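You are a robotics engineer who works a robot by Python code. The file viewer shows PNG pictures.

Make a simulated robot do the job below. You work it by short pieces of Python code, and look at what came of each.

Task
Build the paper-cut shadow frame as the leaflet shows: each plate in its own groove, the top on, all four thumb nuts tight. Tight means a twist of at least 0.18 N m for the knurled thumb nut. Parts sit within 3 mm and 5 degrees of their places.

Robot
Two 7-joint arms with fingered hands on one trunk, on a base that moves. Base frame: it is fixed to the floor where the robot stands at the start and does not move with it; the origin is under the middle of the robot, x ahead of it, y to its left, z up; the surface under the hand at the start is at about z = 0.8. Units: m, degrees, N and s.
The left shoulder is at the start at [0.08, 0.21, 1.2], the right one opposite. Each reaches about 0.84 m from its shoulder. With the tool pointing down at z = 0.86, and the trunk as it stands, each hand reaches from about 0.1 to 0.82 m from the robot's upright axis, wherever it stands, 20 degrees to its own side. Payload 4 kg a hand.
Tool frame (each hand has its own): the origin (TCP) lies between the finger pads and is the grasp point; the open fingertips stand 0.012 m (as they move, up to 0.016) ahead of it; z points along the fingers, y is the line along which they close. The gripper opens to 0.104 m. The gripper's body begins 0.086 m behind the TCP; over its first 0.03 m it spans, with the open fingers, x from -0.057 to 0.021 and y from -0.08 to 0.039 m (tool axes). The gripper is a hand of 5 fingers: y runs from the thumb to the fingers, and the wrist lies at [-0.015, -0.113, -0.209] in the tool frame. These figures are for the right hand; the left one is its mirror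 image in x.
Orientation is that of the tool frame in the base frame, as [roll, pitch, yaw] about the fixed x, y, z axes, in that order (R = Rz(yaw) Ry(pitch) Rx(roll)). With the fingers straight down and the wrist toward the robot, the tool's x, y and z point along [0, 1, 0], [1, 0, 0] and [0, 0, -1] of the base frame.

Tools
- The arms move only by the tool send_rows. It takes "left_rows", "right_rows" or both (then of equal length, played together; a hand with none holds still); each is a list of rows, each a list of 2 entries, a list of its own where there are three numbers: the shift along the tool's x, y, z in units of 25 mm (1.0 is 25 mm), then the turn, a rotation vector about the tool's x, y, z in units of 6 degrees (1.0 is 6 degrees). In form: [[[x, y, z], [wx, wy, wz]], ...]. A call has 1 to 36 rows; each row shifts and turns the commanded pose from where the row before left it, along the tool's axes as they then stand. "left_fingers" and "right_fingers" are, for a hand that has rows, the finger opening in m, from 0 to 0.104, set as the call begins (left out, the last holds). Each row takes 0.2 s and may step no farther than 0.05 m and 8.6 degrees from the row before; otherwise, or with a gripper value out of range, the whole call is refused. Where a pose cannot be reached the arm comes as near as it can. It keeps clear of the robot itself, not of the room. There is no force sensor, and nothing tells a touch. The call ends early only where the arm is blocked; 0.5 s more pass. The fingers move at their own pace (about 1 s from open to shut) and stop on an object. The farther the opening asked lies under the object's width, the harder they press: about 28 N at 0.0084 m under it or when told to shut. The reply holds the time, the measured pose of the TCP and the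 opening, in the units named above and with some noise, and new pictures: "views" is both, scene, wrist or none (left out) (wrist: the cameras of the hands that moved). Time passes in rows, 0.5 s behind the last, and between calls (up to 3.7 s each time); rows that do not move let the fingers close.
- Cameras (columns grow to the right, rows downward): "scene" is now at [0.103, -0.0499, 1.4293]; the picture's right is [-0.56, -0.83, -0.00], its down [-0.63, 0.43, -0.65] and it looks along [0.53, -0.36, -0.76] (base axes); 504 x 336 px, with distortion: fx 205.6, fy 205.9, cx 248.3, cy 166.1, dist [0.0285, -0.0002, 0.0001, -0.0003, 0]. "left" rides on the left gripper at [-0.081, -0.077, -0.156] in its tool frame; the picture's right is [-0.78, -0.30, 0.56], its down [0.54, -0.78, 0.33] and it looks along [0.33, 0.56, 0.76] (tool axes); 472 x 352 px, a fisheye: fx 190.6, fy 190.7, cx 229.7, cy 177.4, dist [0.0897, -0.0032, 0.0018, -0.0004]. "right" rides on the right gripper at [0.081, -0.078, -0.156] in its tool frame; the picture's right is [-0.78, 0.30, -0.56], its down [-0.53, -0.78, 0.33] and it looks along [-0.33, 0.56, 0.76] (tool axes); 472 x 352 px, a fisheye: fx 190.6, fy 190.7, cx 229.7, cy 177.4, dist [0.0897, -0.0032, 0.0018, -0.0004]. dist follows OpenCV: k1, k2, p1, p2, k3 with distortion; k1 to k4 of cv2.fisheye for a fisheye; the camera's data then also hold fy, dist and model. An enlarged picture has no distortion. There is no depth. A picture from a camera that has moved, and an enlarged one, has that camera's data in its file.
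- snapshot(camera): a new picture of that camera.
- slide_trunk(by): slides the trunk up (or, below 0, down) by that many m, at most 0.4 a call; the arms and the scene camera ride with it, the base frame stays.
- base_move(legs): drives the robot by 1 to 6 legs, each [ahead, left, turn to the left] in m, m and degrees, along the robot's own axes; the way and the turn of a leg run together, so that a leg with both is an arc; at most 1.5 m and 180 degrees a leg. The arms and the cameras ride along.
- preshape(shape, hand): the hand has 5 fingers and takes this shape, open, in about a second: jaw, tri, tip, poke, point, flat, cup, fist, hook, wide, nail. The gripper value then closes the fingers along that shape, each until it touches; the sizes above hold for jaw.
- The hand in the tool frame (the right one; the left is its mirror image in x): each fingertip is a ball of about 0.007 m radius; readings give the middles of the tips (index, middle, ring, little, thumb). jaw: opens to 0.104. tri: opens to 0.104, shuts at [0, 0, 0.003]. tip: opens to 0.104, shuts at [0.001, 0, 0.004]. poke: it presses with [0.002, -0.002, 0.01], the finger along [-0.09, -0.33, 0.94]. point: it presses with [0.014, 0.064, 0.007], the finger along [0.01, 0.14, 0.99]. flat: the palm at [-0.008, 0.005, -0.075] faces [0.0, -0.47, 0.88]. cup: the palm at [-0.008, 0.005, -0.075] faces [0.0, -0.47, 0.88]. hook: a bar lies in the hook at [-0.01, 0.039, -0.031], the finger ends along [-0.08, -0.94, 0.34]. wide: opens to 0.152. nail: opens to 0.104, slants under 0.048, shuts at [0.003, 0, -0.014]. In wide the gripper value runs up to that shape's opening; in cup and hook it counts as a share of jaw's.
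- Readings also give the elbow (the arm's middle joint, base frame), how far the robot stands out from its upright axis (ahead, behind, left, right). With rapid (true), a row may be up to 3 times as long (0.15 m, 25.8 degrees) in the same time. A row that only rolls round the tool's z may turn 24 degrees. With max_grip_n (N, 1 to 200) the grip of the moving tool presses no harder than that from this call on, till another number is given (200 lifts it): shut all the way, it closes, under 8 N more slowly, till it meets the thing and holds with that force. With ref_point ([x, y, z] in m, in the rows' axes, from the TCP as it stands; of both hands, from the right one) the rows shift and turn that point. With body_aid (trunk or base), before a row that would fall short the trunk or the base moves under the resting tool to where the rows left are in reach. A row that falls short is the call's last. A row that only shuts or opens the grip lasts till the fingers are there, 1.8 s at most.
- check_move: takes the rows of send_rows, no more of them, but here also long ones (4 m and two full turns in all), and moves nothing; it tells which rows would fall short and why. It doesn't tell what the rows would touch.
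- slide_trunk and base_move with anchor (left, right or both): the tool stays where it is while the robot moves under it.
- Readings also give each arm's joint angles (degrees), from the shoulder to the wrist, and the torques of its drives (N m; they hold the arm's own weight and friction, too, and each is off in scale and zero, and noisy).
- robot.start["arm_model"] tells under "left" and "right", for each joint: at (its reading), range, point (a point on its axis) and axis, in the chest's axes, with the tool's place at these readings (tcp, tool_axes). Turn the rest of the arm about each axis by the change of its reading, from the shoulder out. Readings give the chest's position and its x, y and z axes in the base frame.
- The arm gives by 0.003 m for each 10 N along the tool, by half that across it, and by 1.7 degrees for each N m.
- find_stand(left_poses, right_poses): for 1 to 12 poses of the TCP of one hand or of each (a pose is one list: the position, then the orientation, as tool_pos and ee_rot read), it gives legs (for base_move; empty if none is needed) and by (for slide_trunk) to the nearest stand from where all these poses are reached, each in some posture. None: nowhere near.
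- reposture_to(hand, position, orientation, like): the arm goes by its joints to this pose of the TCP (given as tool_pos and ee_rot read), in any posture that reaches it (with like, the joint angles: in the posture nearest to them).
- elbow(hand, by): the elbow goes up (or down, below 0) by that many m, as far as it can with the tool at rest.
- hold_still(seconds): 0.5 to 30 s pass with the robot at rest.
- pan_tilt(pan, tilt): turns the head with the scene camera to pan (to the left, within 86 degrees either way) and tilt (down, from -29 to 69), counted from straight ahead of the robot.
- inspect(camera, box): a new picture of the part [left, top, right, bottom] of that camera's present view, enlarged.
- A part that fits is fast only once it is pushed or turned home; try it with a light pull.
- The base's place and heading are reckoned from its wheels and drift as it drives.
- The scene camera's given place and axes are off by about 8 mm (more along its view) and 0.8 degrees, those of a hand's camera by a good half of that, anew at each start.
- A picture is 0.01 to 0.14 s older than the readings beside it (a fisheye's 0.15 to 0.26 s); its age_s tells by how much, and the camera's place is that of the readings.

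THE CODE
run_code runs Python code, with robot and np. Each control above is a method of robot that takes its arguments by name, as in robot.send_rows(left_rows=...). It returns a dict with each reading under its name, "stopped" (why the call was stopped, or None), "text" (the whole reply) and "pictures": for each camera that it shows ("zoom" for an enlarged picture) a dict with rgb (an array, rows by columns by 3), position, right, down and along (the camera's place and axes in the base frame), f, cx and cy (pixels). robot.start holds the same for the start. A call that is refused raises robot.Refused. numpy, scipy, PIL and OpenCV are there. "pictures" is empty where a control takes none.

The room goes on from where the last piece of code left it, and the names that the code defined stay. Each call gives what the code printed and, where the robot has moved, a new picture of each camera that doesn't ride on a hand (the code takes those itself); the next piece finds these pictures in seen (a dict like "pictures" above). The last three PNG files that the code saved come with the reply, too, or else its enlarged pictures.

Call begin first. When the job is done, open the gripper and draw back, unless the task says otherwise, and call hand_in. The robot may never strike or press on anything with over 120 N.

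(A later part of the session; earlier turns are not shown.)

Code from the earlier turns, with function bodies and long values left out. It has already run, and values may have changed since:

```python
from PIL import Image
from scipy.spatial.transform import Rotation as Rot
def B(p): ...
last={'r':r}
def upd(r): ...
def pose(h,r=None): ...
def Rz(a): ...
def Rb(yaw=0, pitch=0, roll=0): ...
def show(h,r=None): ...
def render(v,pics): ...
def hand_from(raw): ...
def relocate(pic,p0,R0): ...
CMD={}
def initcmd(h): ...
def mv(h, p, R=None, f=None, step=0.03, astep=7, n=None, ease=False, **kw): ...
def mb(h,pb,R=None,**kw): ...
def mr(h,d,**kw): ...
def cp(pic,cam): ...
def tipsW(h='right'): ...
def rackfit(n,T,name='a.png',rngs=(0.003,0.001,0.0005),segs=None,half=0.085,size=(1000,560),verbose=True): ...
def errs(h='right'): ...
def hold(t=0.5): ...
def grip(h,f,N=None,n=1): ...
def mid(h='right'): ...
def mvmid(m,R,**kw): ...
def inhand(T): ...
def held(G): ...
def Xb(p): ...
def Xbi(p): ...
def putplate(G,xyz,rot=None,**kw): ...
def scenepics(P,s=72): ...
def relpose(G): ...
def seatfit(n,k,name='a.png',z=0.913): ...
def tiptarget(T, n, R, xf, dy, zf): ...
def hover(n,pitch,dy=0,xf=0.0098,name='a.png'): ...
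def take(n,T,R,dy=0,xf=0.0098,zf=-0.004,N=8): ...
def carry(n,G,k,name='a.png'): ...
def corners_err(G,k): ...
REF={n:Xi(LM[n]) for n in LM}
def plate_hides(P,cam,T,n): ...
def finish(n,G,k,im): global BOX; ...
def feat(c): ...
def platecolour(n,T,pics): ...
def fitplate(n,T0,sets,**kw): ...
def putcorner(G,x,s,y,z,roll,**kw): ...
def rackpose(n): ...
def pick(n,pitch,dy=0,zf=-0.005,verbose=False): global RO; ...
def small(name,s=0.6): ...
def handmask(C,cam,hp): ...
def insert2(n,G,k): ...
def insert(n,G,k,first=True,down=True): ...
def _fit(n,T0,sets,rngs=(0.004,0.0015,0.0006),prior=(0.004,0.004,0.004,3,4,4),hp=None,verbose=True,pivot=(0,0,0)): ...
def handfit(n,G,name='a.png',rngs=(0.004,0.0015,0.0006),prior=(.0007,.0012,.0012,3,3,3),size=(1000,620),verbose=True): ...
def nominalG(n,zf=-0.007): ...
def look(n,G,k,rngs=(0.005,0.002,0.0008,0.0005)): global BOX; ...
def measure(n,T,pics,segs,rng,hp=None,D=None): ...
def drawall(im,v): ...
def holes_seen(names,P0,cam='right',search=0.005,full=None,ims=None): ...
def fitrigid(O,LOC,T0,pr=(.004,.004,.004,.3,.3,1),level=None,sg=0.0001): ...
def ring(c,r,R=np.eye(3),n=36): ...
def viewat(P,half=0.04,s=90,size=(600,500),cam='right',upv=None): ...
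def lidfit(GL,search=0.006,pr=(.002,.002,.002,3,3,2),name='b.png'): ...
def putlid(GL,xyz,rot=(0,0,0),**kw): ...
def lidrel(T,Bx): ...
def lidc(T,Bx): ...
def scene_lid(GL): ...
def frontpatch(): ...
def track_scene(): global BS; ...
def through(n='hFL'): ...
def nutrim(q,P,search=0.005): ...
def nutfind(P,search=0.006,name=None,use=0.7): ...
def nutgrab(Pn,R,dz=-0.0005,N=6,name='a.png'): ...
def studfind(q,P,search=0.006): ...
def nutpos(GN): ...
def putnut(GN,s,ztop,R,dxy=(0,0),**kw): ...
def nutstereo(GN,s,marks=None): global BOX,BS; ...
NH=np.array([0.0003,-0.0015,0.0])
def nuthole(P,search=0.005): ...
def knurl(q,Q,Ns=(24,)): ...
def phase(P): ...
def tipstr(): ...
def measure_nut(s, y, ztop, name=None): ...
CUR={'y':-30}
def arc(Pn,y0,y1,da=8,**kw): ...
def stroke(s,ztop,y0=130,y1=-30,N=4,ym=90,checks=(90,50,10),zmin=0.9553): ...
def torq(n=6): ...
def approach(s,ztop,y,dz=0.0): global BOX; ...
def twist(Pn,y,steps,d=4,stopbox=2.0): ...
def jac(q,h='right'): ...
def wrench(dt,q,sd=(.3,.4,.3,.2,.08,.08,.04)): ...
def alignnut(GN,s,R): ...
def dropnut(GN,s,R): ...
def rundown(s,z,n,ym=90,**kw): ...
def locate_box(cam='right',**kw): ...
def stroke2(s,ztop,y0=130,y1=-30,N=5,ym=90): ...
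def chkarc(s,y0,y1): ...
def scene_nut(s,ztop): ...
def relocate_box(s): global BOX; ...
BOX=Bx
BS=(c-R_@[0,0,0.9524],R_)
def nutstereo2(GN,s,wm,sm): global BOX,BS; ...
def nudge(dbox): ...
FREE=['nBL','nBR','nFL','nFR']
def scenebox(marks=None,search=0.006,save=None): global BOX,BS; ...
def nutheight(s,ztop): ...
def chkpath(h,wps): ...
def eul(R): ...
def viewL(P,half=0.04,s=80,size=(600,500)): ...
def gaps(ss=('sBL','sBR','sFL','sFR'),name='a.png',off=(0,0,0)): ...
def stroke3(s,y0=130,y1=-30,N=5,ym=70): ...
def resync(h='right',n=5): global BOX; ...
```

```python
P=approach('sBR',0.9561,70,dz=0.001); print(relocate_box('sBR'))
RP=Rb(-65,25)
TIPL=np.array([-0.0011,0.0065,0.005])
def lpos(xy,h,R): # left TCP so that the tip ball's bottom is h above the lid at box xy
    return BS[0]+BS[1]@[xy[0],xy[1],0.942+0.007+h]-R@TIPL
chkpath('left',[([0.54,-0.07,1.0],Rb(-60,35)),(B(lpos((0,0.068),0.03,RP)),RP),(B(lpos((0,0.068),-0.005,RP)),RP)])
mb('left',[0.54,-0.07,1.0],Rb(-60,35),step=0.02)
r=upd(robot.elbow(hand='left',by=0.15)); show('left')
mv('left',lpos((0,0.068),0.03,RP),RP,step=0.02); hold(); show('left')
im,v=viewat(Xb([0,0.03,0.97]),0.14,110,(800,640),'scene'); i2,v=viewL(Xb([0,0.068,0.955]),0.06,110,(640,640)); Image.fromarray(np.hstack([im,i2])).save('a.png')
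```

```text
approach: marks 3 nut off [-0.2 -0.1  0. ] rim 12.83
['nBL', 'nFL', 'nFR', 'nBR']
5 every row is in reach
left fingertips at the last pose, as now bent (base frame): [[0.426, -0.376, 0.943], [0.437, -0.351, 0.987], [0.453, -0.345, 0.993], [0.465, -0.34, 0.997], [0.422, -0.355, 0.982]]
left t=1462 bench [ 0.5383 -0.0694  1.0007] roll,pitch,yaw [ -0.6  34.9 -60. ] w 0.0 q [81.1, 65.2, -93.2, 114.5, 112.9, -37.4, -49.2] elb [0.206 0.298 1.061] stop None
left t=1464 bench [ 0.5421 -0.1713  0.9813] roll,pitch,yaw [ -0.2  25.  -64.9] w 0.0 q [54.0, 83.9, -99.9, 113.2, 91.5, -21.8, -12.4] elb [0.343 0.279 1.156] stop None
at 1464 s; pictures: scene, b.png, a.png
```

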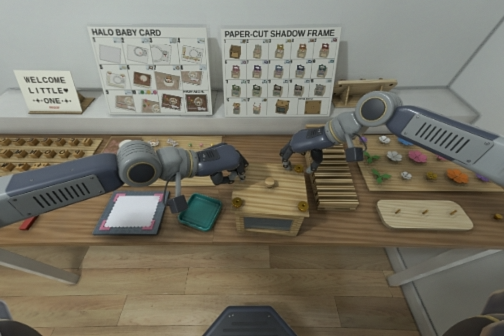

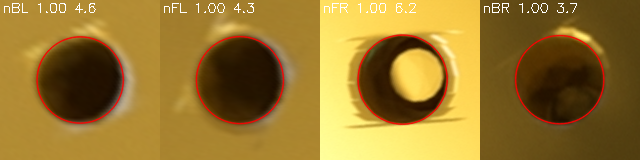

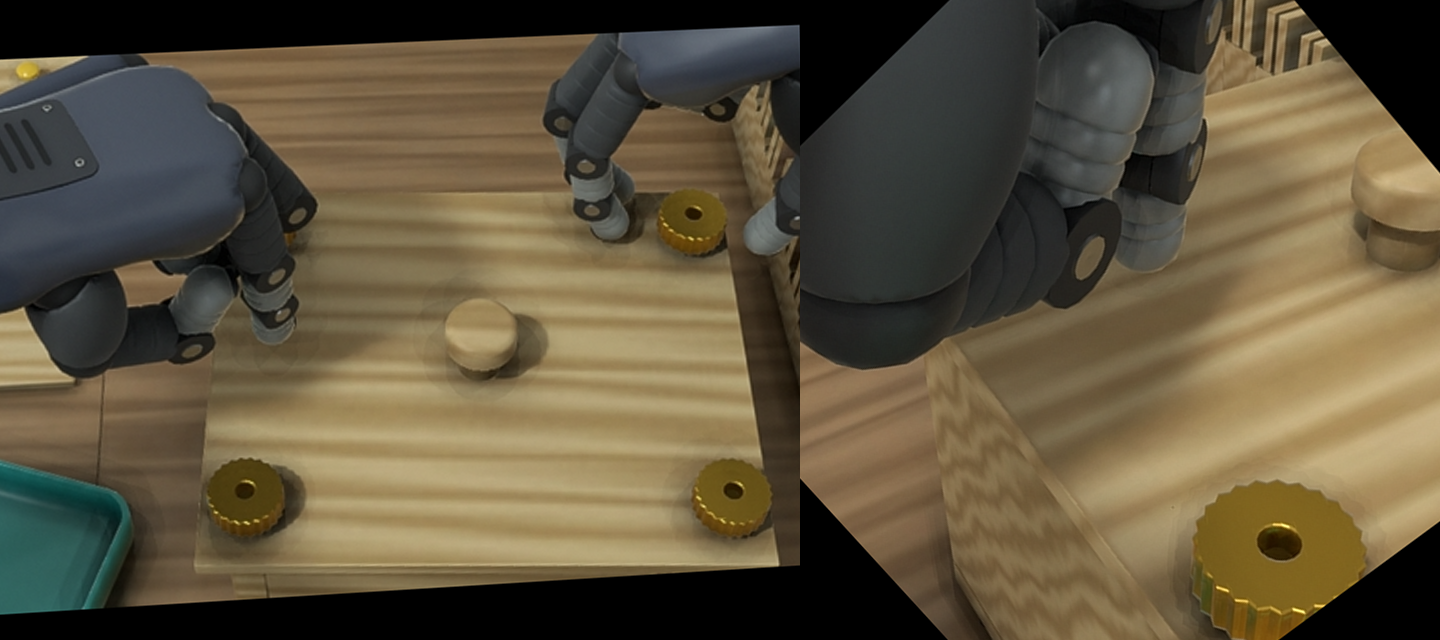

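```python
def torqh(h,n=3):
    T=[]
    for i in range(n): r=hold(0.5); T.append(r[h+'_joint torques'])
    return np.mean(T,0),np.array(r[h+'_joint angles'])
def wrenchh(dt,q,h,sd=(.3,.4,.3,.2,.08,.08,.04),pr=(8,8,20,.1,.1,.1)):
    J=jac(q,h); Wt=1/np.array(sd); A=np.r_[J*Wt[:,None],np.diag(1/np.array(pr))]
    return np.linalg.lstsq(A,np.r_[dt*Wt,np.zeros(6)],rcond=None)[0]
def press(xy,R,Fz=14,hmin=-0.012):
    global TL0
    mv('left',lpos(xy,0.006,R),R,step=0.006); hold(); TL0,q=torqh('left',3)
    for h in np.arange(0.001,hmin-1e-6,-0.002):
        mv('left',lpos(xy,h,R),R,step=0.002); t,q=torqh('left',2); w=wrenchh(t-TL0,q,'left')
        print(' h %.0f'%(h*1000),'F',np.round(w[:3],1),'z read %.1f'%((pose('left')[0][2]-CMD['left'][0][2])*1000),'tip',np.round(np.array(last['r']['left_fingertips'][0])*1000,1))
        if -w[2]>Fz: break
    return h
def lforce():
    t,q=torqh('left',2); return np.round(wrenchh(t-TL0,q,'left')[:3],1)
hP=press((0,0.068),RP)
print(scenebox())
im,v=viewat(Xb([0,0.03,0.97]),0.14,110,(800,640),'scene'); i2,v=viewL(Xb([0,0.068,0.955]),0.06,110,(640,640)); Image.fromarray(np.hstack([im,i2])).save('a.png')
```

```text
h 1 F [-1.   1.4  0.5] z read -0.0 tip [-2.2  0.9  3.1]
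 h -1 F [-1.5  0.1 -3.2] z read 1.2 tip [-2.   2.   3.1]
 h -3 F [-1.2  2.  -3.7] z read 3.2 tip [-1.8  1.3  2.6]
 h -5 F [-2.2  0.9 -7.8] z read 5.0 tip [-1.8  1.3  2.6]
!! off [-1.  -1.1  6.9] 0.6 None
 h -7 F [ -1.2   0.5 -12.3] z read 6.9 tip [-1.8  1.3  2.6]
!! off [-1.6  0.5  8.9] 0.8 None
 h -9 F [ -1.2   0.1 -17.4] z read 9.5 tip [-0.9  1.5  2.3]
(array([ 542. , -247.3,  952.5]), np.float64(-4.6), 3)
at 1477 s; pictures: scene, a.png
```

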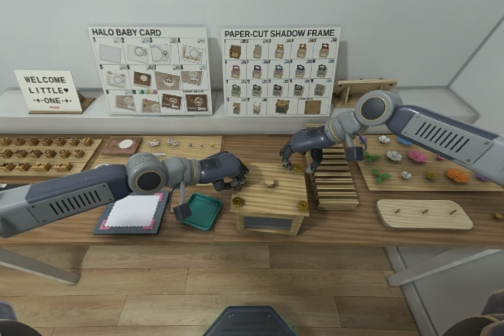

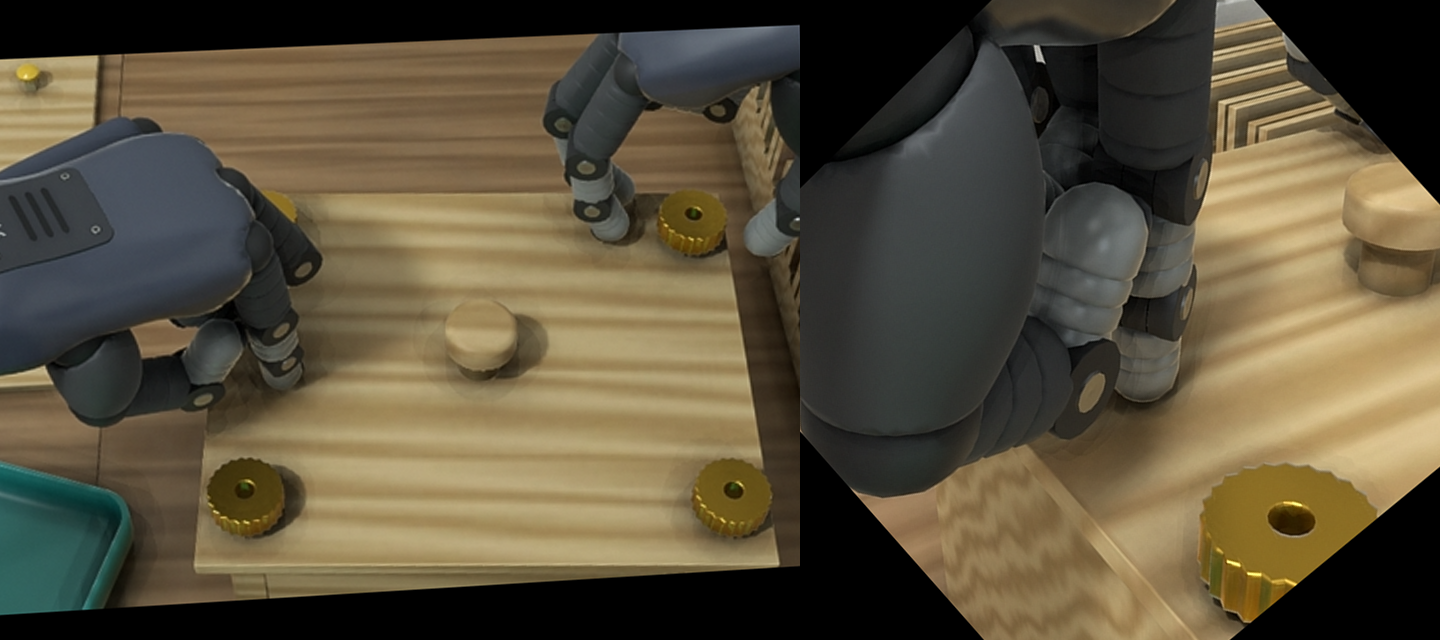

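```python
if chkarc('sBR',130,-30):
    stroke3('sBR'); print(lforce()); stroke3('sBR'); print(lforce())
im,v=viewat(Xb([0,0.0,0.97]),0.14,110,(800,640),'scene'); i2,v=viewL(Xb([0.06,-0.082,0.95]),0.03,56,(640,640)); Image.fromarray(np.hstack([im,i2])).save('a.png')
```

```text
every row is in reach
right fingertips at the last pose, as now bent (base frame): [[0.436, -0.562, 0.956], [0.422, -0.573, 0.957], [0.387, -0.553, 1.015], [0.378, -0.559, 1.022], [0.394, -0.521, 0.956]]
[[9.2, 10.7, 3.1], [-8.0, 14.6, 5.1], [0.4, -18.9, 3.9]] off [ 0.1 -1.6  0. ] | box [ 541.9 -247.3] -4.65 3 ['nBL', 'nFL', 'nFR', 'nBR'] top 955.66
[ -1.1   3.2 -18.6]
[[8.9, 14.0, 3.2], [-9.0, 12.8, 4.9], [-3.4, -18.9, 1.9]] off [ 0.6 -1.2  0. ] | box [ 542.  -247.1] -4.81 3 ['nBL', 'nFL', 'nFR', 'nBR'] top 955.21
[  1.7   4.4 -17.8]
at 1516 s; pictures: scene, b.png, a.png
```

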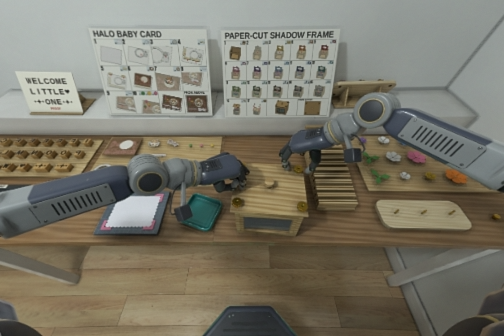

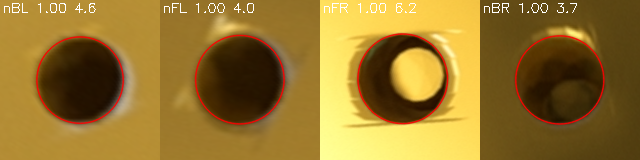

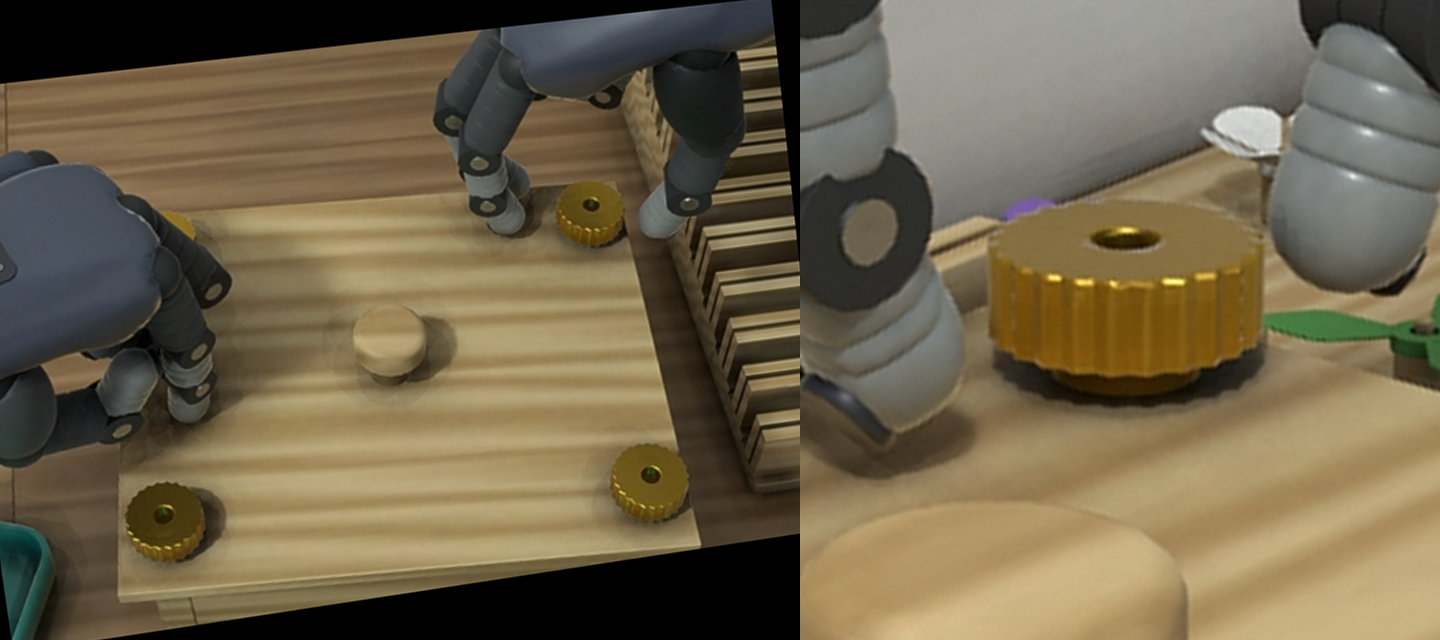

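```python
def tighten(s,y0,steps,d=5,N=20,zg=0.9548,dry=True,Mstop=0.42):
    global LOG
    n='n'+s[1:]; Pt=Xb([*REF[s][:2],0.955]); Pn=Xb([*REF[s][:2],zg]); ys=[y0-d*i for i in range(steps+1)]
    arc(Pn+[0,0,0.001],CUR['y'],y0+3,f=0.042); arc(Pn,y0+3,y0); CUR['y']=y0; hold()
    base=[]
    for i,y in enumerate(ys):
        if i: arc(Pn,y+d,y,da=2.5)
        base.append(torqh('right',2)[0])
    arc(Pn,ys[-1],y0+3); arc(Pn,y0+3,y0); hold()
    ph0,amp,Q,q=phase(Pt); off=Q-Pt; assert np.linalg.norm(off)<0.005,off
    Pn=Pn+off; mv('right',Pn-Rb(y0,1)@NH,Rb(y0,1),step=0.002)
    b0=scenebox(); print('off',np.round(B(off)*1000,1),'phase %.1f'%ph0,'box',b0)
    grip('right',0.0,N); hold(); LOG=[]; php=ph0; tot=0
    for i,y in enumerate(ys):
        if i: arc(Pn,y+d,y,da=2.5); CUR['y']=y
        t,q=torqh('right',2); w,sd=wrench(t-base[i],q); ph=phase(Pt+off)[0]
        exp=-d/2 if i else 0; dph=(ph-php-exp+7.5)%15-7.5+exp; tot+=dph; php=ph; b=scenebox()
        LOG.append((y,t,q,w)); print(y,'turned %.1f'%tot,'F',np.round(w[:3],1),'M',np.round(w[3:],2),'box',b[0][:2],b[1],tipstr())
        if abs(b[1]-b0[1])>1.5 or np.linalg.norm((b[0]-b0[0])[:2])>4 or -w[5]>Mstop: break
    return Pn,Pt+off
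def release(Pt):
    t1,q=torqh('right',4); p1=phase(Pt)[0]; grip('right',0.042,n=3); t2,q=torqh('right',4); w,sd=wrench(t1-t2,q)
    print('held-open dt',np.round(t1-t2,2),'F',np.round(w[:3],1),'M',np.round(w[3:],3),'sd Mz %.3f'%sd[5],'phase %.1f -> %.1f'%(p1,phase(Pt)[0]))
Pn,Pt=tighten('sBR',110,10)
im,v=viewat(Pt,0.03,70,(640,640)); i2,v=viewL(Xb([0.06,-0.082,0.95]),0.03,56,(640,640)); Image.fromarray(np.hstack([im,i2])).save('a.png')
```

```text
off [-0.2  0.5  0. ] phase 13.8 box (array([ 542. , -247. ,  952.5]), np.float64(-4.85), 3)
110 turned -2.4 F [-2.2  0.   1.8] M [ 0.03 -0.   -0.03] box [ 541.9 -247. ] -4.87 [[8.5, 13.3, 4.3], [-9.3, 13.2, 3.4], [-1.4, -18.8, 2.0]]
105 turned -9.2 F [-2.4  2.6  1.8] M [ 0.   -0.02 -0.05] box [ 541.9 -247. ] -4.88 [[8.5, 13.3, 4.3], [-9.7, 12.1, 3.3], [0.1, -19.3, 3.0]]
100 turned -12.5 F [-2.1  3.1  2.3] M [-0.02 -0.05 -0.05] box [ 541.9 -247. ] -4.9 [[8.5, 13.3, 4.3], [-9.1, 12.7, 3.7], [0.1, -19.3, 3.0]]
95 turned -17.2 F [0.5 1.1 1.9] M [ 0.05  0.01 -0.04] box [ 541.9 -246.9] -4.9 [[8.5, 13.3, 4.3], [-9.5, 12.3, 3.6], [-0.4, -19.6, 1.5]]
90 turned -22.6 F [-1.   3.   1.9] M [ 0.04  0.03 -0.04] box [ 541.8 -246.4] -5.0 [[8.5, 13.3, 4.3], [-9.5, 12.3, 3.6], [0.3, -19.7, 2.6]]
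85 turned -27.3 F [-2.6  0.8  1.9] M [-0.01  0.04  0.01] box [ 541.7 -246.4] -5.0 [[8.5, 13.3, 4.3], [-9.0, 13.3, 3.8], [0.3, -18.7, 2.7]]
80 turned -32.8 F [-0.8  2.7  0.7] M [-0.02 -0.04 -0.1 ] box [ 541.8 -246.3] -4.98 [[8.5, 13.3, 4.3], [-9.4, 11.1, 3.8], [0.3, -18.7, 2.7]]
75 turned -38.1 F [0.5 1.9 1.7] M [ 0.01  0.02 -0.06] box [ 541.8 -246.4] -5.01 [[9.2, 13.3, 4.2], [-9.4, 11.1, 3.8], [0.3, -18.7, 2.7]]
70 turned -43.1 F [-1.5  2.6 -0. ] M [-0.01 -0.   -0.06] box [ 541.8 -246.4] -5.01 [[9.2, 13.3, 4.2], [-9.4, 11.1, 3.8], [0.3, -18.7, 2.7]]
65 turned -47.6 F [-1.1  3.7  0.2] M [-0.   -0.03 -0.05] box [ 541.8 -246.4] -5.01 [[9.2, 13.3, 4.2], [-7.6, 13.2, 4.2], [0.3, -18.7, 2.7]]
60 turned -52.0 F [0.4 3.6 2.4] M [ 0.03 -0.01 -0.08] box [ 541.8 -246.4] -5.01 [[9.2, 13.3, 4.2], [-8.6, 12.1, 3.6], [-0.4, -18.6, 1.6]]
at 1564 s; pictures: scene, a.png
```

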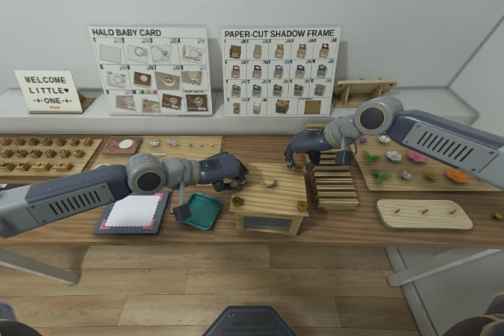

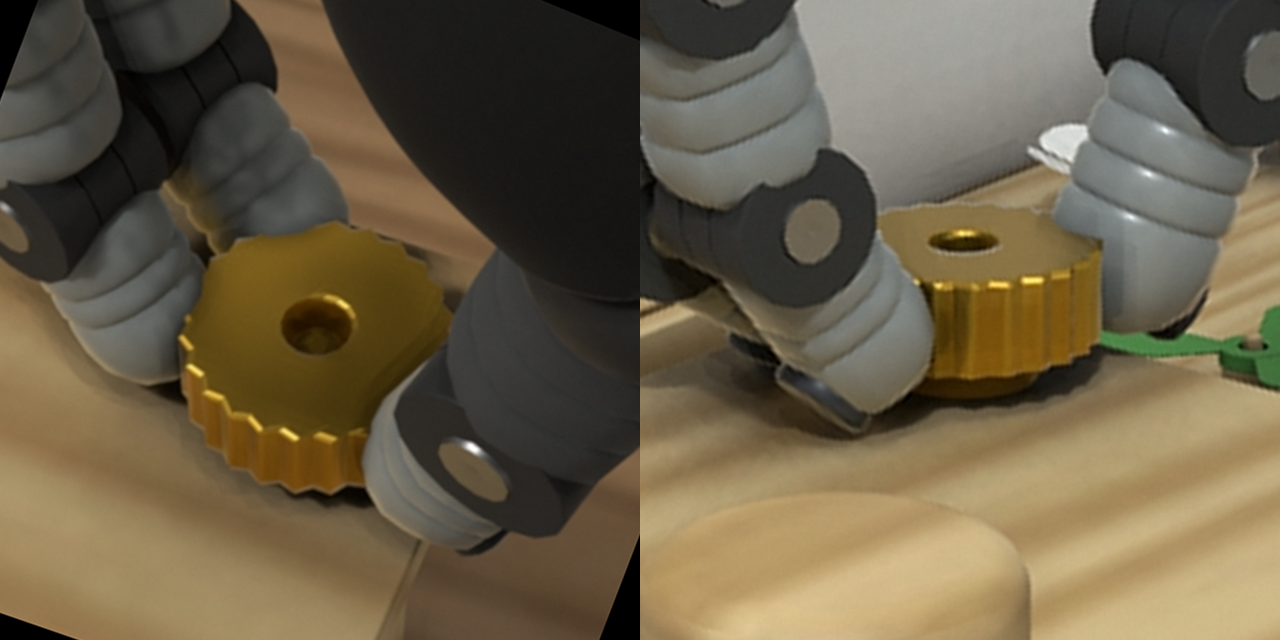

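```python
release(Pt); print(relocate_box('sBR'))
Pn,Pt=tighten('sBR',125,14,d=6)
im,v=viewat(Pt,0.03,70,(640,640)); i2,v=viewL(Xb([0.06,-0.082,0.95]),0.03,56,(640,640)); Image.fromarray(np.hstack([im,i2])).save('a.png')
```

```text
held-open dt [-1.07 -0.51  0.3   0.68  0.31  0.38  0.11] F [ 0.3  2.8 -0.4] M [-0.021 -0.027 -0.072] sd Mz 0.077 phase 6.5 -> 7.0
['nBL', 'nFL', 'nFR', 'nBR']
off [-1.6 -1.1  0. ] phase 7.7 box (array([ 541.8, -246.2,  952.5]), np.float64(-4.99), 3)
125 turned -0.1 F [-1.1  1.5  0.8] M [-0.04 -0.07  0.  ] box [ 541.9 -246.3] -5.02 [[9.4, 13.8, 3.9], [-10.5, 14.3, 3.4], [-0.7, -16.3, 2.8]]
119 turned -1.8 F [0.  3.8 1. ] M [-0.   -0.04 -0.1 ] box [ 541.8 -246.2] -4.98 [[8.5, 13.7, 4.2], [-10.5, 14.3, 3.4], [-1.1, -16.8, 2.9]]
113 turned -8.6 F [-0.6  2.9 -0.3] M [ 0.   -0.03 -0.05] box [ 541.7 -245.7] -4.88 [[7.6, 13.1, 2.7], [-10.5, 14.3, 3.4], [-1.1, -16.8, 2.9]]
107 turned -14.1 F [ 0.1  1.6 -0.4] M [-0.   -0.05 -0.1 ] box [ 541.8 -245.7] -4.89 [[8.9, 13.7, 4.6], [-10.5, 14.3, 3.4], [-1.1, -16.8, 2.9]]
101 turned -19.7 F [0.8 0.8 2.3] M [-0.   -0.06 -0.14] box [ 541.7 -245.6] -4.89 [[8.9, 13.7, 4.6], [-10.5, 14.3, 3.4], [-1.2, -17.2, 2.2]]
95 turned -25.1 F [ 1.7 -1.4  2.5] M [ 0.01  0.02 -0.03] box [ 541.8 -245.7] -4.88 [[8.9, 13.7, 4.6], [-10.5, 14.3, 3.4], [-1.2, -17.2, 2.2]]
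89 turned -30.8 F [2.  1.1 2.2] M [ 0.   -0.02 -0.07] box [ 541.8 -245.7] -4.87 [[8.9, 13.7, 4.6], [-10.5, 14.3, 3.4], [-1.2, -17.2, 2.2]]
83 turned -36.4 F [ 1.3  0.  -0.1] M [ 0.    0.03 -0.07] box [ 541.8 -245.6] -4.84 [[8.4, 14.1, 4.6], [-8.3, 13.6, 4.7], [0.5, -16.2, 2.3]]
77 turned -42.9 F [ 1.3 -1.   1.9] M [-0.01 -0.02 -0.08] box [ 541.8 -245.7] -4.87 [[8.4, 14.1, 4.6], [-8.3, 13.6, 4.7], [0.5, -16.2, 2.3]]
71 turned -46.8 F [ 3.7 -0.3  2.1] M [-0.01 -0.04 -0.15] box [ 541.8 -245.7] -4.88 [[8.4, 14.1, 4.6], [-8.3, 13.6, 4.7], [-0.4, -16.6, 2.8]]
65 turned -54.4 F [3.  0.9 0. ] M [-0.04 -0.03 -0.11] box [ 541.8 -245.6] -4.86 [[8.4, 14.1, 4.6], [-9.7, 13.4, 3.3], [-0.4, -16.6, 2.8]]
59 turned -57.6 F [4.3 1.1 0.2] M [-0.05 -0.09 -0.2 ] box [ 541.9 -245.6] -4.86 [[9.7, 12.0, 3.6], [-9.7, 13.7, 3.1], [-0.6, -17.1, 2.6]]
53 turned -64.3 F [ 3.8 -0.9  3.6] M [-0.02 -0.06 -0.13] box [ 541.8 -245.6] -4.85 [[8.6, 14.2, 2.7], [-9.7, 13.7, 3.1], [0.2, -16.8, 2.8]]
47 turned -70.0 F [ 4.9 -0.3  2. ] M [-0.04 -0.08 -0.19] box [ 541.8 -245.6] -4.82 [[8.6, 14.2, 2.7], [-9.7, 13.7, 3.1], [0.2, -16.8, 2.8]]
41 turned -75.3 F [ 5.1 -0.2  2.3] M [-0.03 -0.07 -0.22] box [ 541.8 -245.7] -4.82 [[8.6, 14.2, 2.7], [-9.7, 13.7, 3.1], [0.0, -16.6, 2.0]]
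at 1637 s; pictures: scene, b.png, a.png
```

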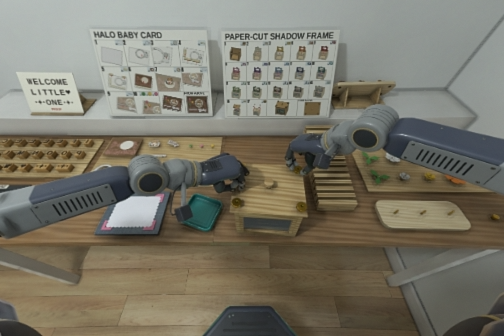

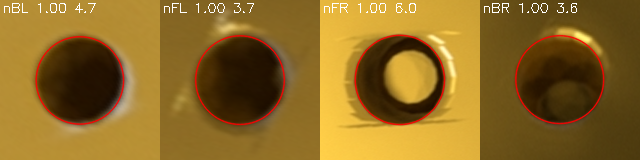

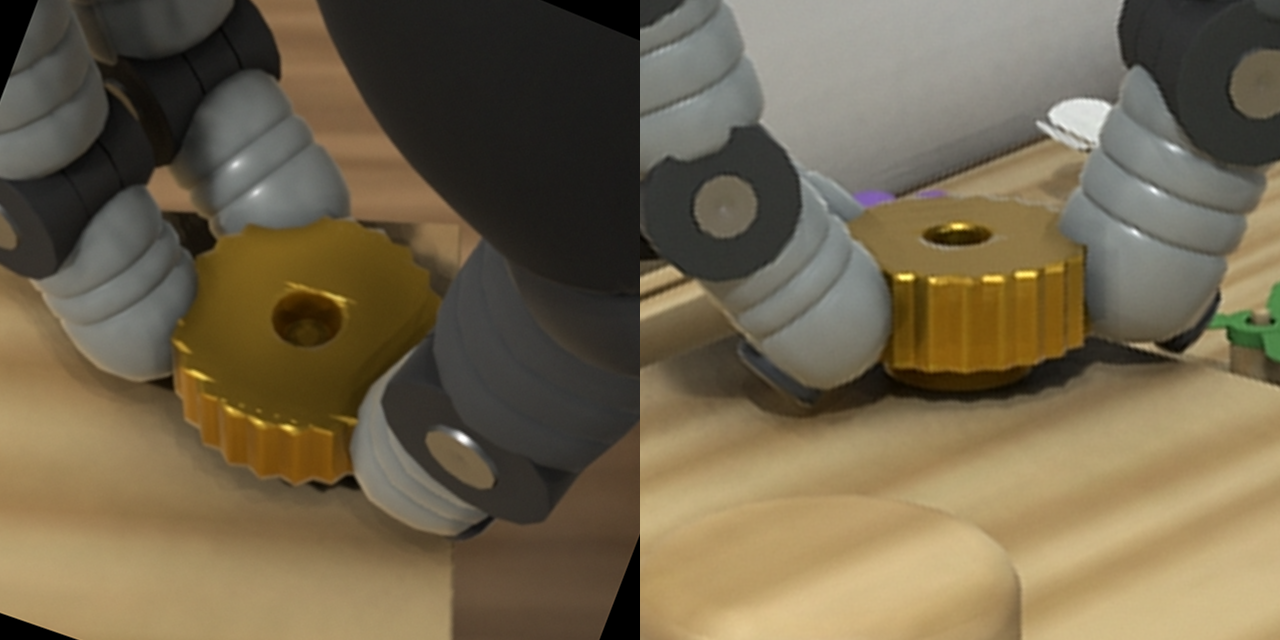

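```python
release(Pt); print(relocate_box('sBR'),lforce())
Pn,Pt=tighten('sBR',115,10,d=6,Mstop=0.40)
im,v=viewat(Pt,0.03,70,(640,640)); i2,v=viewL(Xb([0.06,-0.082,0.95]),0.03,56,(640,640)); Image.fromarray(np.hstack([im,i2])).save('a.png')
```

```text
held-open dt [ 0.57  0.99  1.72 -2.5  -0.79  0.94  0.04] F [ 6.3 -0.2  1.3] M [ 0.023  0.038 -0.147] sd Mz 0.078 phase 7.5 -> 8.7
['nBL', 'nFL', 'nFR', 'nBR'] [ -2.3   4.4 -15.8]
off [ 0.1 -1.4  0. ] phase 9.2 box (array([ 541.8, -245.4,  952.4]), np.float64(-4.78), 3)
115 turned 0.9 F [-0.4  1.5  1.8] M [ 0.01 -0.06  0.05] box [ 541.8 -245.6] -4.88 [[8.8, 13.1, 4.4], [-9.6, 13.5, 3.9], [1.2, -18.3, 3.6]]
109 turned 0.4 F [ 2.3  3.4 -0.2] M [-0.03 -0.05  0.04] box [ 541.8 -245.5] -4.76 [[8.5, 11.1, 3.6], [-9.2, 13.9, 4.4], [-1.6, -17.9, 3.2]]
103 turned -1.5 F [3.7 4.1 1.1] M [ 0.03 -0.   -0.11] box [ 541.9 -245.4] -4.69 [[9.3, 12.2, 2.9], [-9.4, 14.2, 4.2], [-1.1, -18.0, 3.5]]
97 turned -2.2 F [4.7 3.7 1.4] M [ 0.05 -0.01 -0.14] box [ 542.  -245.3] -4.68 [[8.8, 10.7, 4.0], [-7.7, 15.4, 4.1], [0.5, -17.7, 2.7]]
91 turned -7.4 F [3.9 3.3 1.3] M [-0.01 -0.04 -0.18] box [ 541.9 -245.3] -4.65 [[8.8, 10.7, 4.0], [-7.7, 15.4, 4.1], [0.5, -17.7, 2.7]]
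85 turned -9.2 F [ 5.4  2.4 -0. ] M [-0.01 -0.06 -0.27] box [ 542.1 -245.3] -4.63 [[7.8, 11.5, 4.7], [-7.3, 15.4, 4.2], [1.0, -18.2, 3.3]]
79 turned -18.8 F [1.8 1.3 1.6] M [-0.03 -0.06 -0.19] box [ 542.  -245.3] -4.61 [[10.1, 11.6, 3.9], [-9.1, 14.9, 3.9], [2.8, -17.2, 3.3]]
73 turned -19.2 F [4.9 1.8 2.3] M [-0.03 -0.06 -0.18] box [ 542.1 -245.2] -4.59 [[10.1, 11.6, 3.9], [-9.1, 14.9, 3.9], [1.2, -16.4, 3.1]]
67 turned -19.0 F [3.8 1.3 4.7] M [-0.   -0.03 -0.15] box [ 542.2 -245.2] -4.55 [[10.1, 10.9, 2.8], [-9.1, 14.9, 3.9], [-1.5, -16.2, 3.6]]
61 turned -21.3 F [3.8 1.3 2.6] M [-0.02 -0.02 -0.26] box [ 542.2 -245.2] -4.55 [[10.1, 10.9, 2.8], [-9.1, 14.9, 3.9], [-1.2, -16.5, 3.2]]
55 turned -27.9 F [4.6 1.3 1.8] M [-0.   -0.04 -0.23] box [ 542.2 -245.2] -4.53 [[9.6, 11.7, 3.4], [-9.1, 14.9, 3.9], [-1.2, -16.5, 3.2]]
at 1696 s; pictures: scene, b.png, a.png
```

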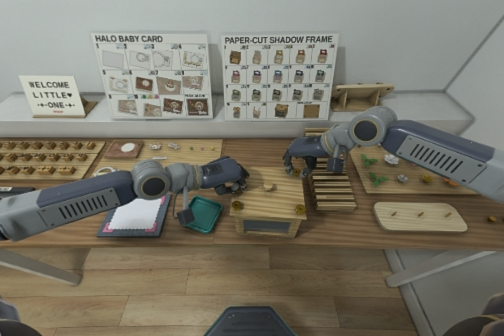

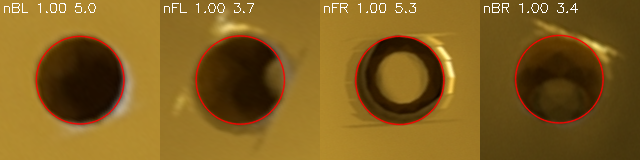

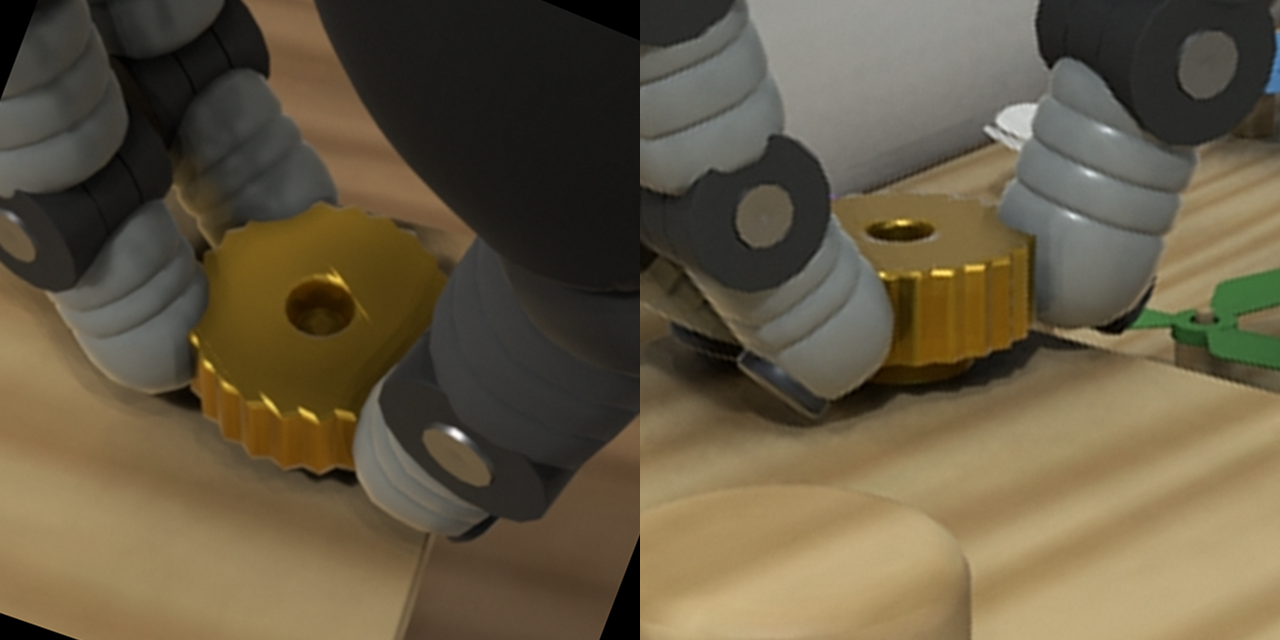

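```python
release(Pt); print(relocate_box('sBR'),lforce())
Pn,Pt=tighten('sBR',115,12,d=6,N=200,Mstop=0.55)
im,v=viewat(Pt,0.03,70,(640,640)); i2,v=viewL(Xb([0.06,-0.082,0.95]),0.03,56,(640,640)); Image.fromarray(np.hstack([im,i2])).save('a.png')
```

```text
held-open dt [ 0.18  0.72  1.51 -1.49 -0.36  1.09  0.15] F [4.6 0.9 1.3] M [ 0.016  0.014 -0.26 ] sd Mz 0.077 phase 10.3 -> 11.4
['nBL', 'nFL', 'nFR', 'nBR'] [ -4.2   5.6 -15.2]
!! off [10.7  3.4 -0.6] 1.0 None
off [-2.3  1.4  0. ] phase 11.8 box (array([ 542.1, -245.1,  952.4]), np.float64(-4.6), 3)
115 turned -0.4 F [-2.2 -0.9 -0.9] M [-0.   -0.04  0.15] box [ 542.  -245.1] -4.61 [[8.8, 13.9, 3.6], [-8.1, 11.2, 2.6], [2.7, -19.5, 3.4]]
109 turned -0.0 F [-1.5 -0.3  0.1] M [-0.01  0.01  0.11] box [ 542.1 -245.1] -4.6 [[8.8, 12.9, 4.1], [-8.2, 12.1, 3.3], [-0.1, -18.9, 3.5]]
103 turned -0.4 F [-0.5  1.5  0.2] M [-0.02  0.01  0.02] box [ 542.1 -245.1] -4.61 [[9.3, 12.8, 4.1], [-12.9, 11.7, 3.0], [-3.1, -17.8, 2.0]]
97 turned -1.5 F [ 2.8  4.2 -0.7] M [ 0.02  0.07 -0.13] box [ 542.1 -245.1] -4.6 [[7.9, 13.2, 4.6], [-12.0, 12.2, 2.9], [-3.5, -16.8, 2.3]]
91 turned -1.5 F [-3.5  3.3  2.4] M [-0.   -0.03 -0.22] box [ 542.1 -245. ] -4.59 [[7.2, 12.9, 3.6], [-11.7, 10.6, 2.8], [-1.9, -17.7, 1.8]]
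85 turned -1.9 F [-9.9  3.2  3.4] M [-0.05 -0.02 -0.13] box [ 542.1 -245.1] -4.62 [[10.1, 13.2, 3.2], [-9.4, 9.0, 2.0], [-1.4, -17.5, 1.5]]
79 turned 0.1 F [-1.3  1.2  1.5] M [ 0.   -0.04  0.06] box [ 541.4 -239.1] -4.64 [[9.0, 3.5, 2.8], [-10.9, -11.9, -4.5], [16.7, 7.8, -3.0]]
at 1754 s; pictures: scene, b.png, a.png
```

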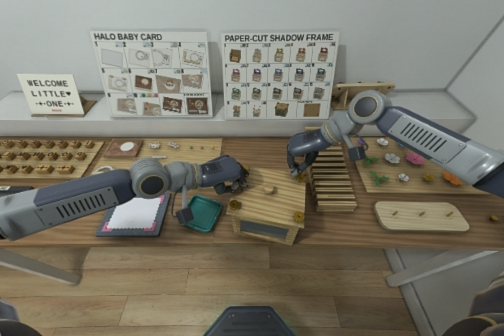

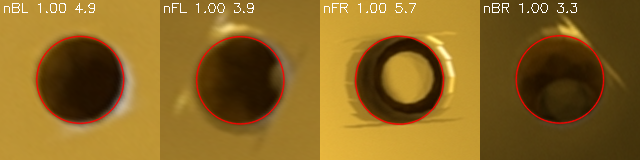

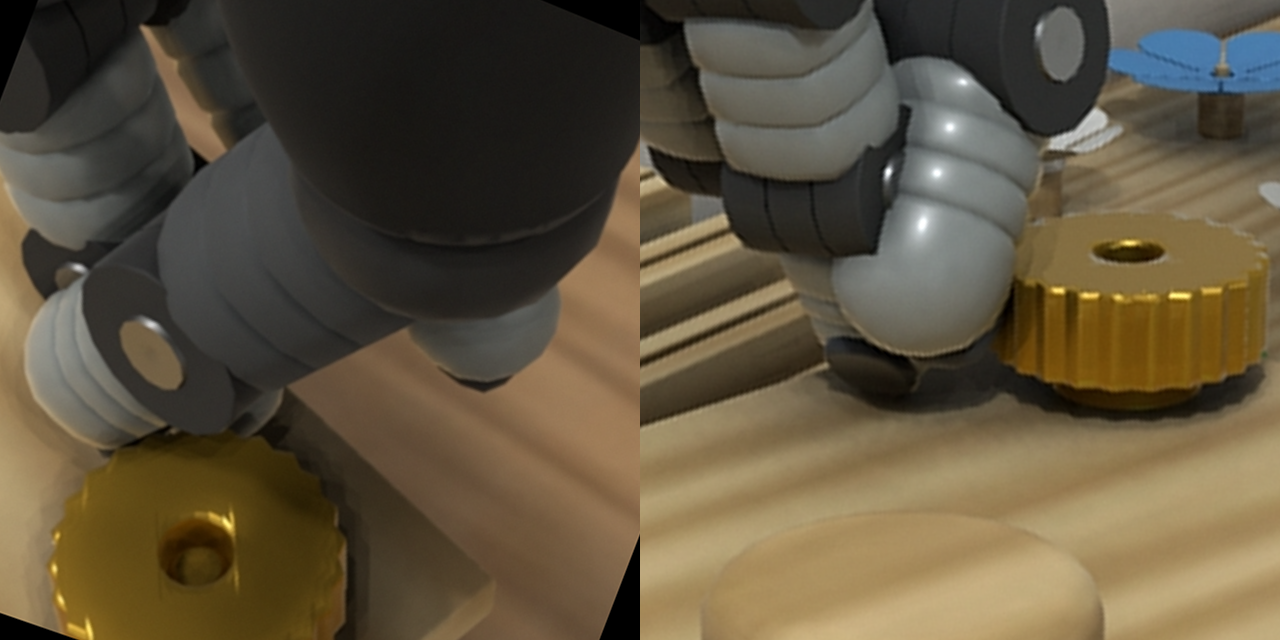

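```python
initcmd('right'); mr('right',[0.002,0,0.015],step=0.004); mr('right',[0,0,0.04],step=0.012); grip('right',0.042,20,n=3); hold()
print(lforce()); show('left'); show('right')
im,v=viewat(Xb([-0.02,0.0,0.90]),0.2,150,(1100,850),'scene'); Image.fromarray(im).save('a.png')
```

```text
[  0.7   2.6 -17. ]
left t=1761 bench [ 0.5422 -0.1734  0.951 ] roll,pitch,yaw [ -0.4  25.7 -65.2] w 0.0 q [53.9, 77.9, -105.2, 110.1, 91.0, -18.4, -19.3] elb [0.342 0.277 1.135] stop None
right t=1761 bench [ 0.5983 -0.329   1.0094] roll,pitch,yaw [ 0.9  0.8 79.8] w 0.0428 q [49.0, 90.0, -85.1, 84.3, 117.7, -69.0, -48.7] elb [ 0.363 -0.637  1.193] stop None
at 1761 s; pictures: scene, a.png
```

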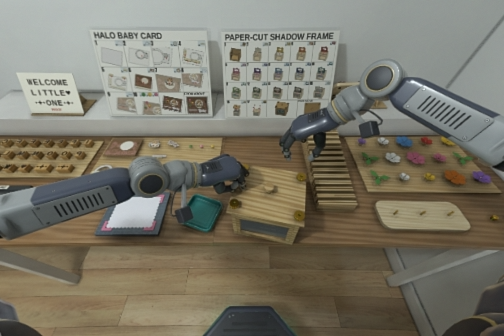

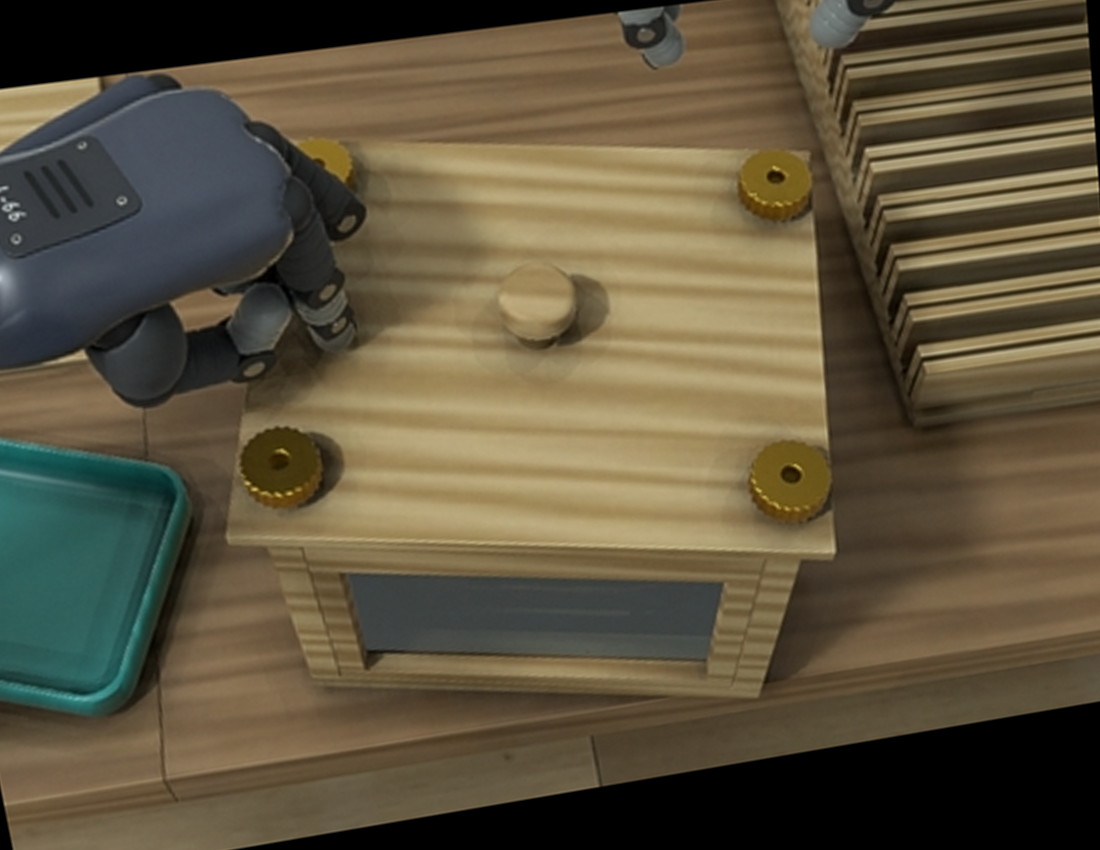

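```python
def rotbox(T,piv,deg):
    c=T[0]+T[1]@np.array([*piv,0]); R=Rz(deg); return (c+R@(T[0]-c),R@T[1])
for k in ('nBL','nBR','nFL','nFR'): REF[k][2]={'nBL':0.9552,'nFL':0.9553}.get(k,0.955)
BSold=BS
BS=rotbox(BS,(0,0.068),-9)
print(scenebox(['nFL','nFR','nBR'],search=0.009,save='b.png')); print(scenebox(['nFL','nFR','nBR'],save='b.png'))
resync(); BOX=(BS[0].copy(),BS[1].copy())
Bx,sim,O=locate_box(names=FREE); Image.fromarray(sim).save('a.png')
if len(O)>=2: BOX=Bx
```

```text
(array([ 529.3, -245.5,  952.5]), np.float64(-12.25), 2)
(array([ 529.5, -245.6,  952.4]), np.float64(-12.22), 3)
 resync [-0.6  2.3  0. ] [-0.05 -0.03  0.03]
 box right at [ 529.1 -245.8  953. ] [  0.03   0.05 -12.29] nBL:0.03 nBR:0.05 nFL:0.01 nFR:0.03
at 1763 s; pictures: scene, b.png, a.png
```

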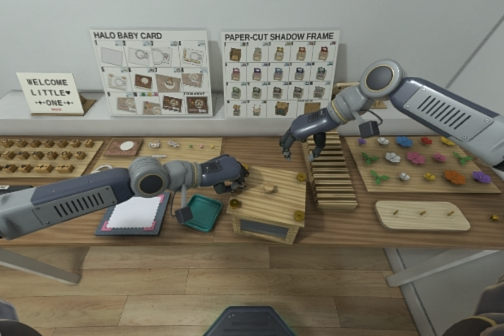

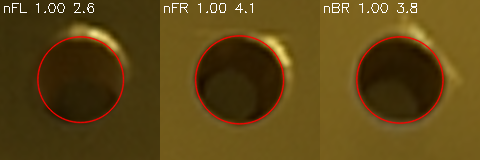

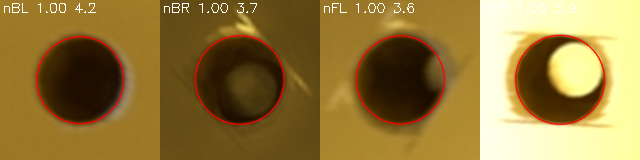

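```python
P=Xb([*REF['sFR'][:2],0.955]); y=20
chkpath('right',[(B(P+[0,0,0.05]-Rb(y,1)@NH),Rb(y,1)),(B(P-Rb(y,1)@NH),Rb(y,1)),(B(P-Rb(y,1)@NH)+[0.03,-0.01,0],Rb(y+10,1))])
P=approach('sFR',0.955,y); print(relocate_box('sFR'))
P=Xb([*REF['sFR'][:2],0.955]); mv('right',P-Rb(y,1)@NH,Rb(y,1),step=0.002); grip('right',0.0,7); hold(); print(tipstr())
piv=Xb([0,0.085,0]); p0,R0=CMD['right']; B0=BOX; S0=BS
for a in (3,6):
    mv('right',piv+Rz(a)@(p0-piv),Rz(a)@R0,step=0.002); hold(); BS=rotbox(S0,(0,0.085),a); print(a,scenebox(),tipstr(),lforce())
im,v=viewat(Xb([-0.02,0.0,0.90]),0.2,150,(1100,850),'scene'); Image.fromarray(im).save('a.png')
```

```text
6 every row is in reach
right fingertips at the last pose, as now bent (base frame): [[0.341, -0.478, 0.952], [0.343, -0.496, 0.952], [0.309, -0.516, 1.011], [0.309, -0.528, 1.017], [0.286, -0.493, 0.952]]
 approach: marks 2 nut off [ 0.4 -1.   0. ] rim 12.74
['nBL', 'nFL', 'nFR']
[[8.9, 13.3, 4.0], [-9.0, 13.1, 4.5], [0.1, -19.4, 3.4]]
3 (array([ 534.2, -243.4,  952.5]), np.float64(-9.24), 1) [[9.3, 11.0, 4.0], [-8.6, 6.4, 3.5], [1.8, -21.1, 3.4]] [  1.3  -0.7 -14.3]
6 (array([ 539.1, -240.8,  952.5]), np.float64(-6.26), 1) [[7.7, 5.7, 2.9], [-9.3, 2.9, 0.4], [1.0, -18.7, 3.3]] [  1.   -1.1 -13.2]
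at 1780 s; pictures: scene, b.png, a.png
```

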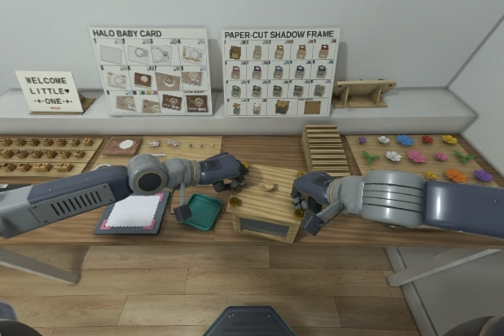

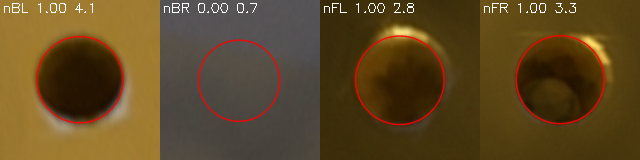

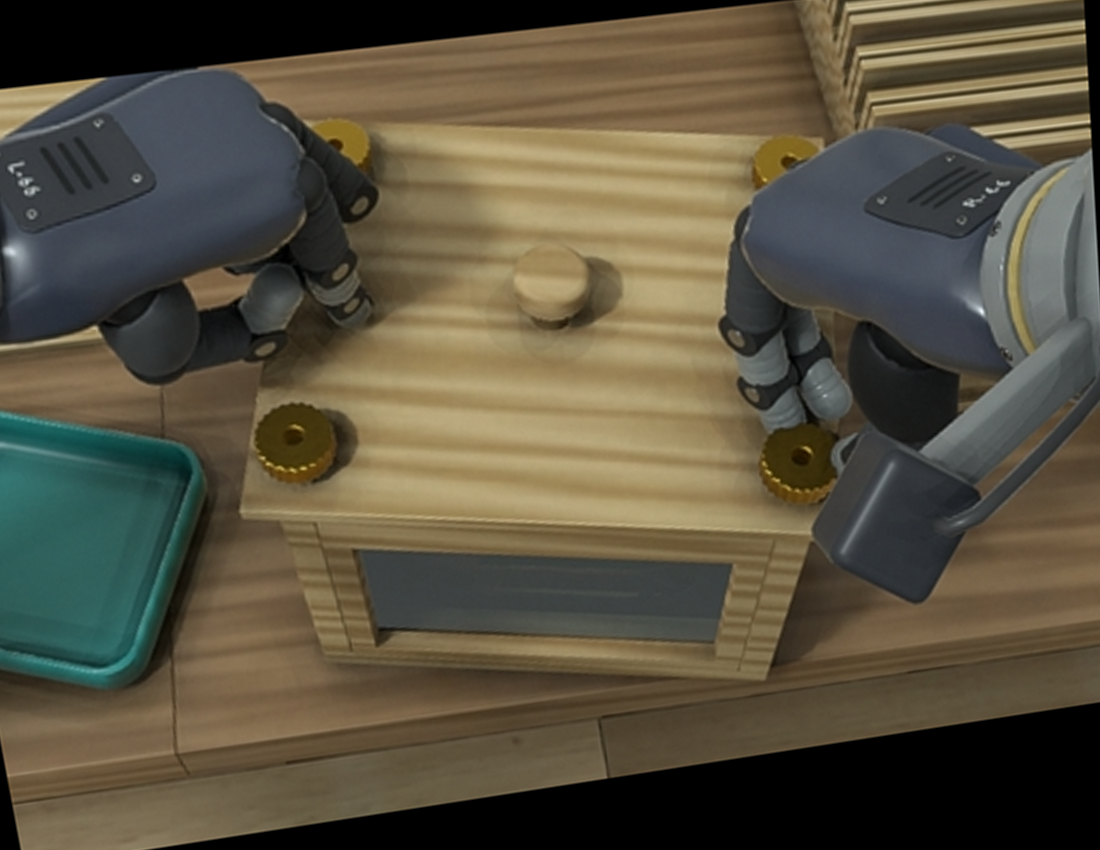

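```python
mv('right',p0,R0,step=0.004,f=0.042); grip('right',0.042,n=2); mr('right',[0,0,0.02],step=0.007)
mr('left',[0,0,0.006],step=0.002); hold(); print(lforce())
BS=S0; arc(Xb([*REF['sFR'][:2],0.975]),20,50); CUR['y']=50; hold(); print(scenebox(save='a.png'))
Bx,sim,O=locate_box(names=FREE,force=('nFR',)); Image.fromarray(sim).save('b.png')
if len(O)>=2: BOX=Bx
```

```text
[-2.2  2.8 -3.5]
(array([ 529.6, -245.7,  952.5]), np.float64(-12.22), 2)
 box right at [ 529.2 -244.4  953. ] [  0.13   0.03 -11.94] nBL:0.03 nFL:0.04 nFR:0.02
at 1788 s; pictures: scene, a.png, b.png
```

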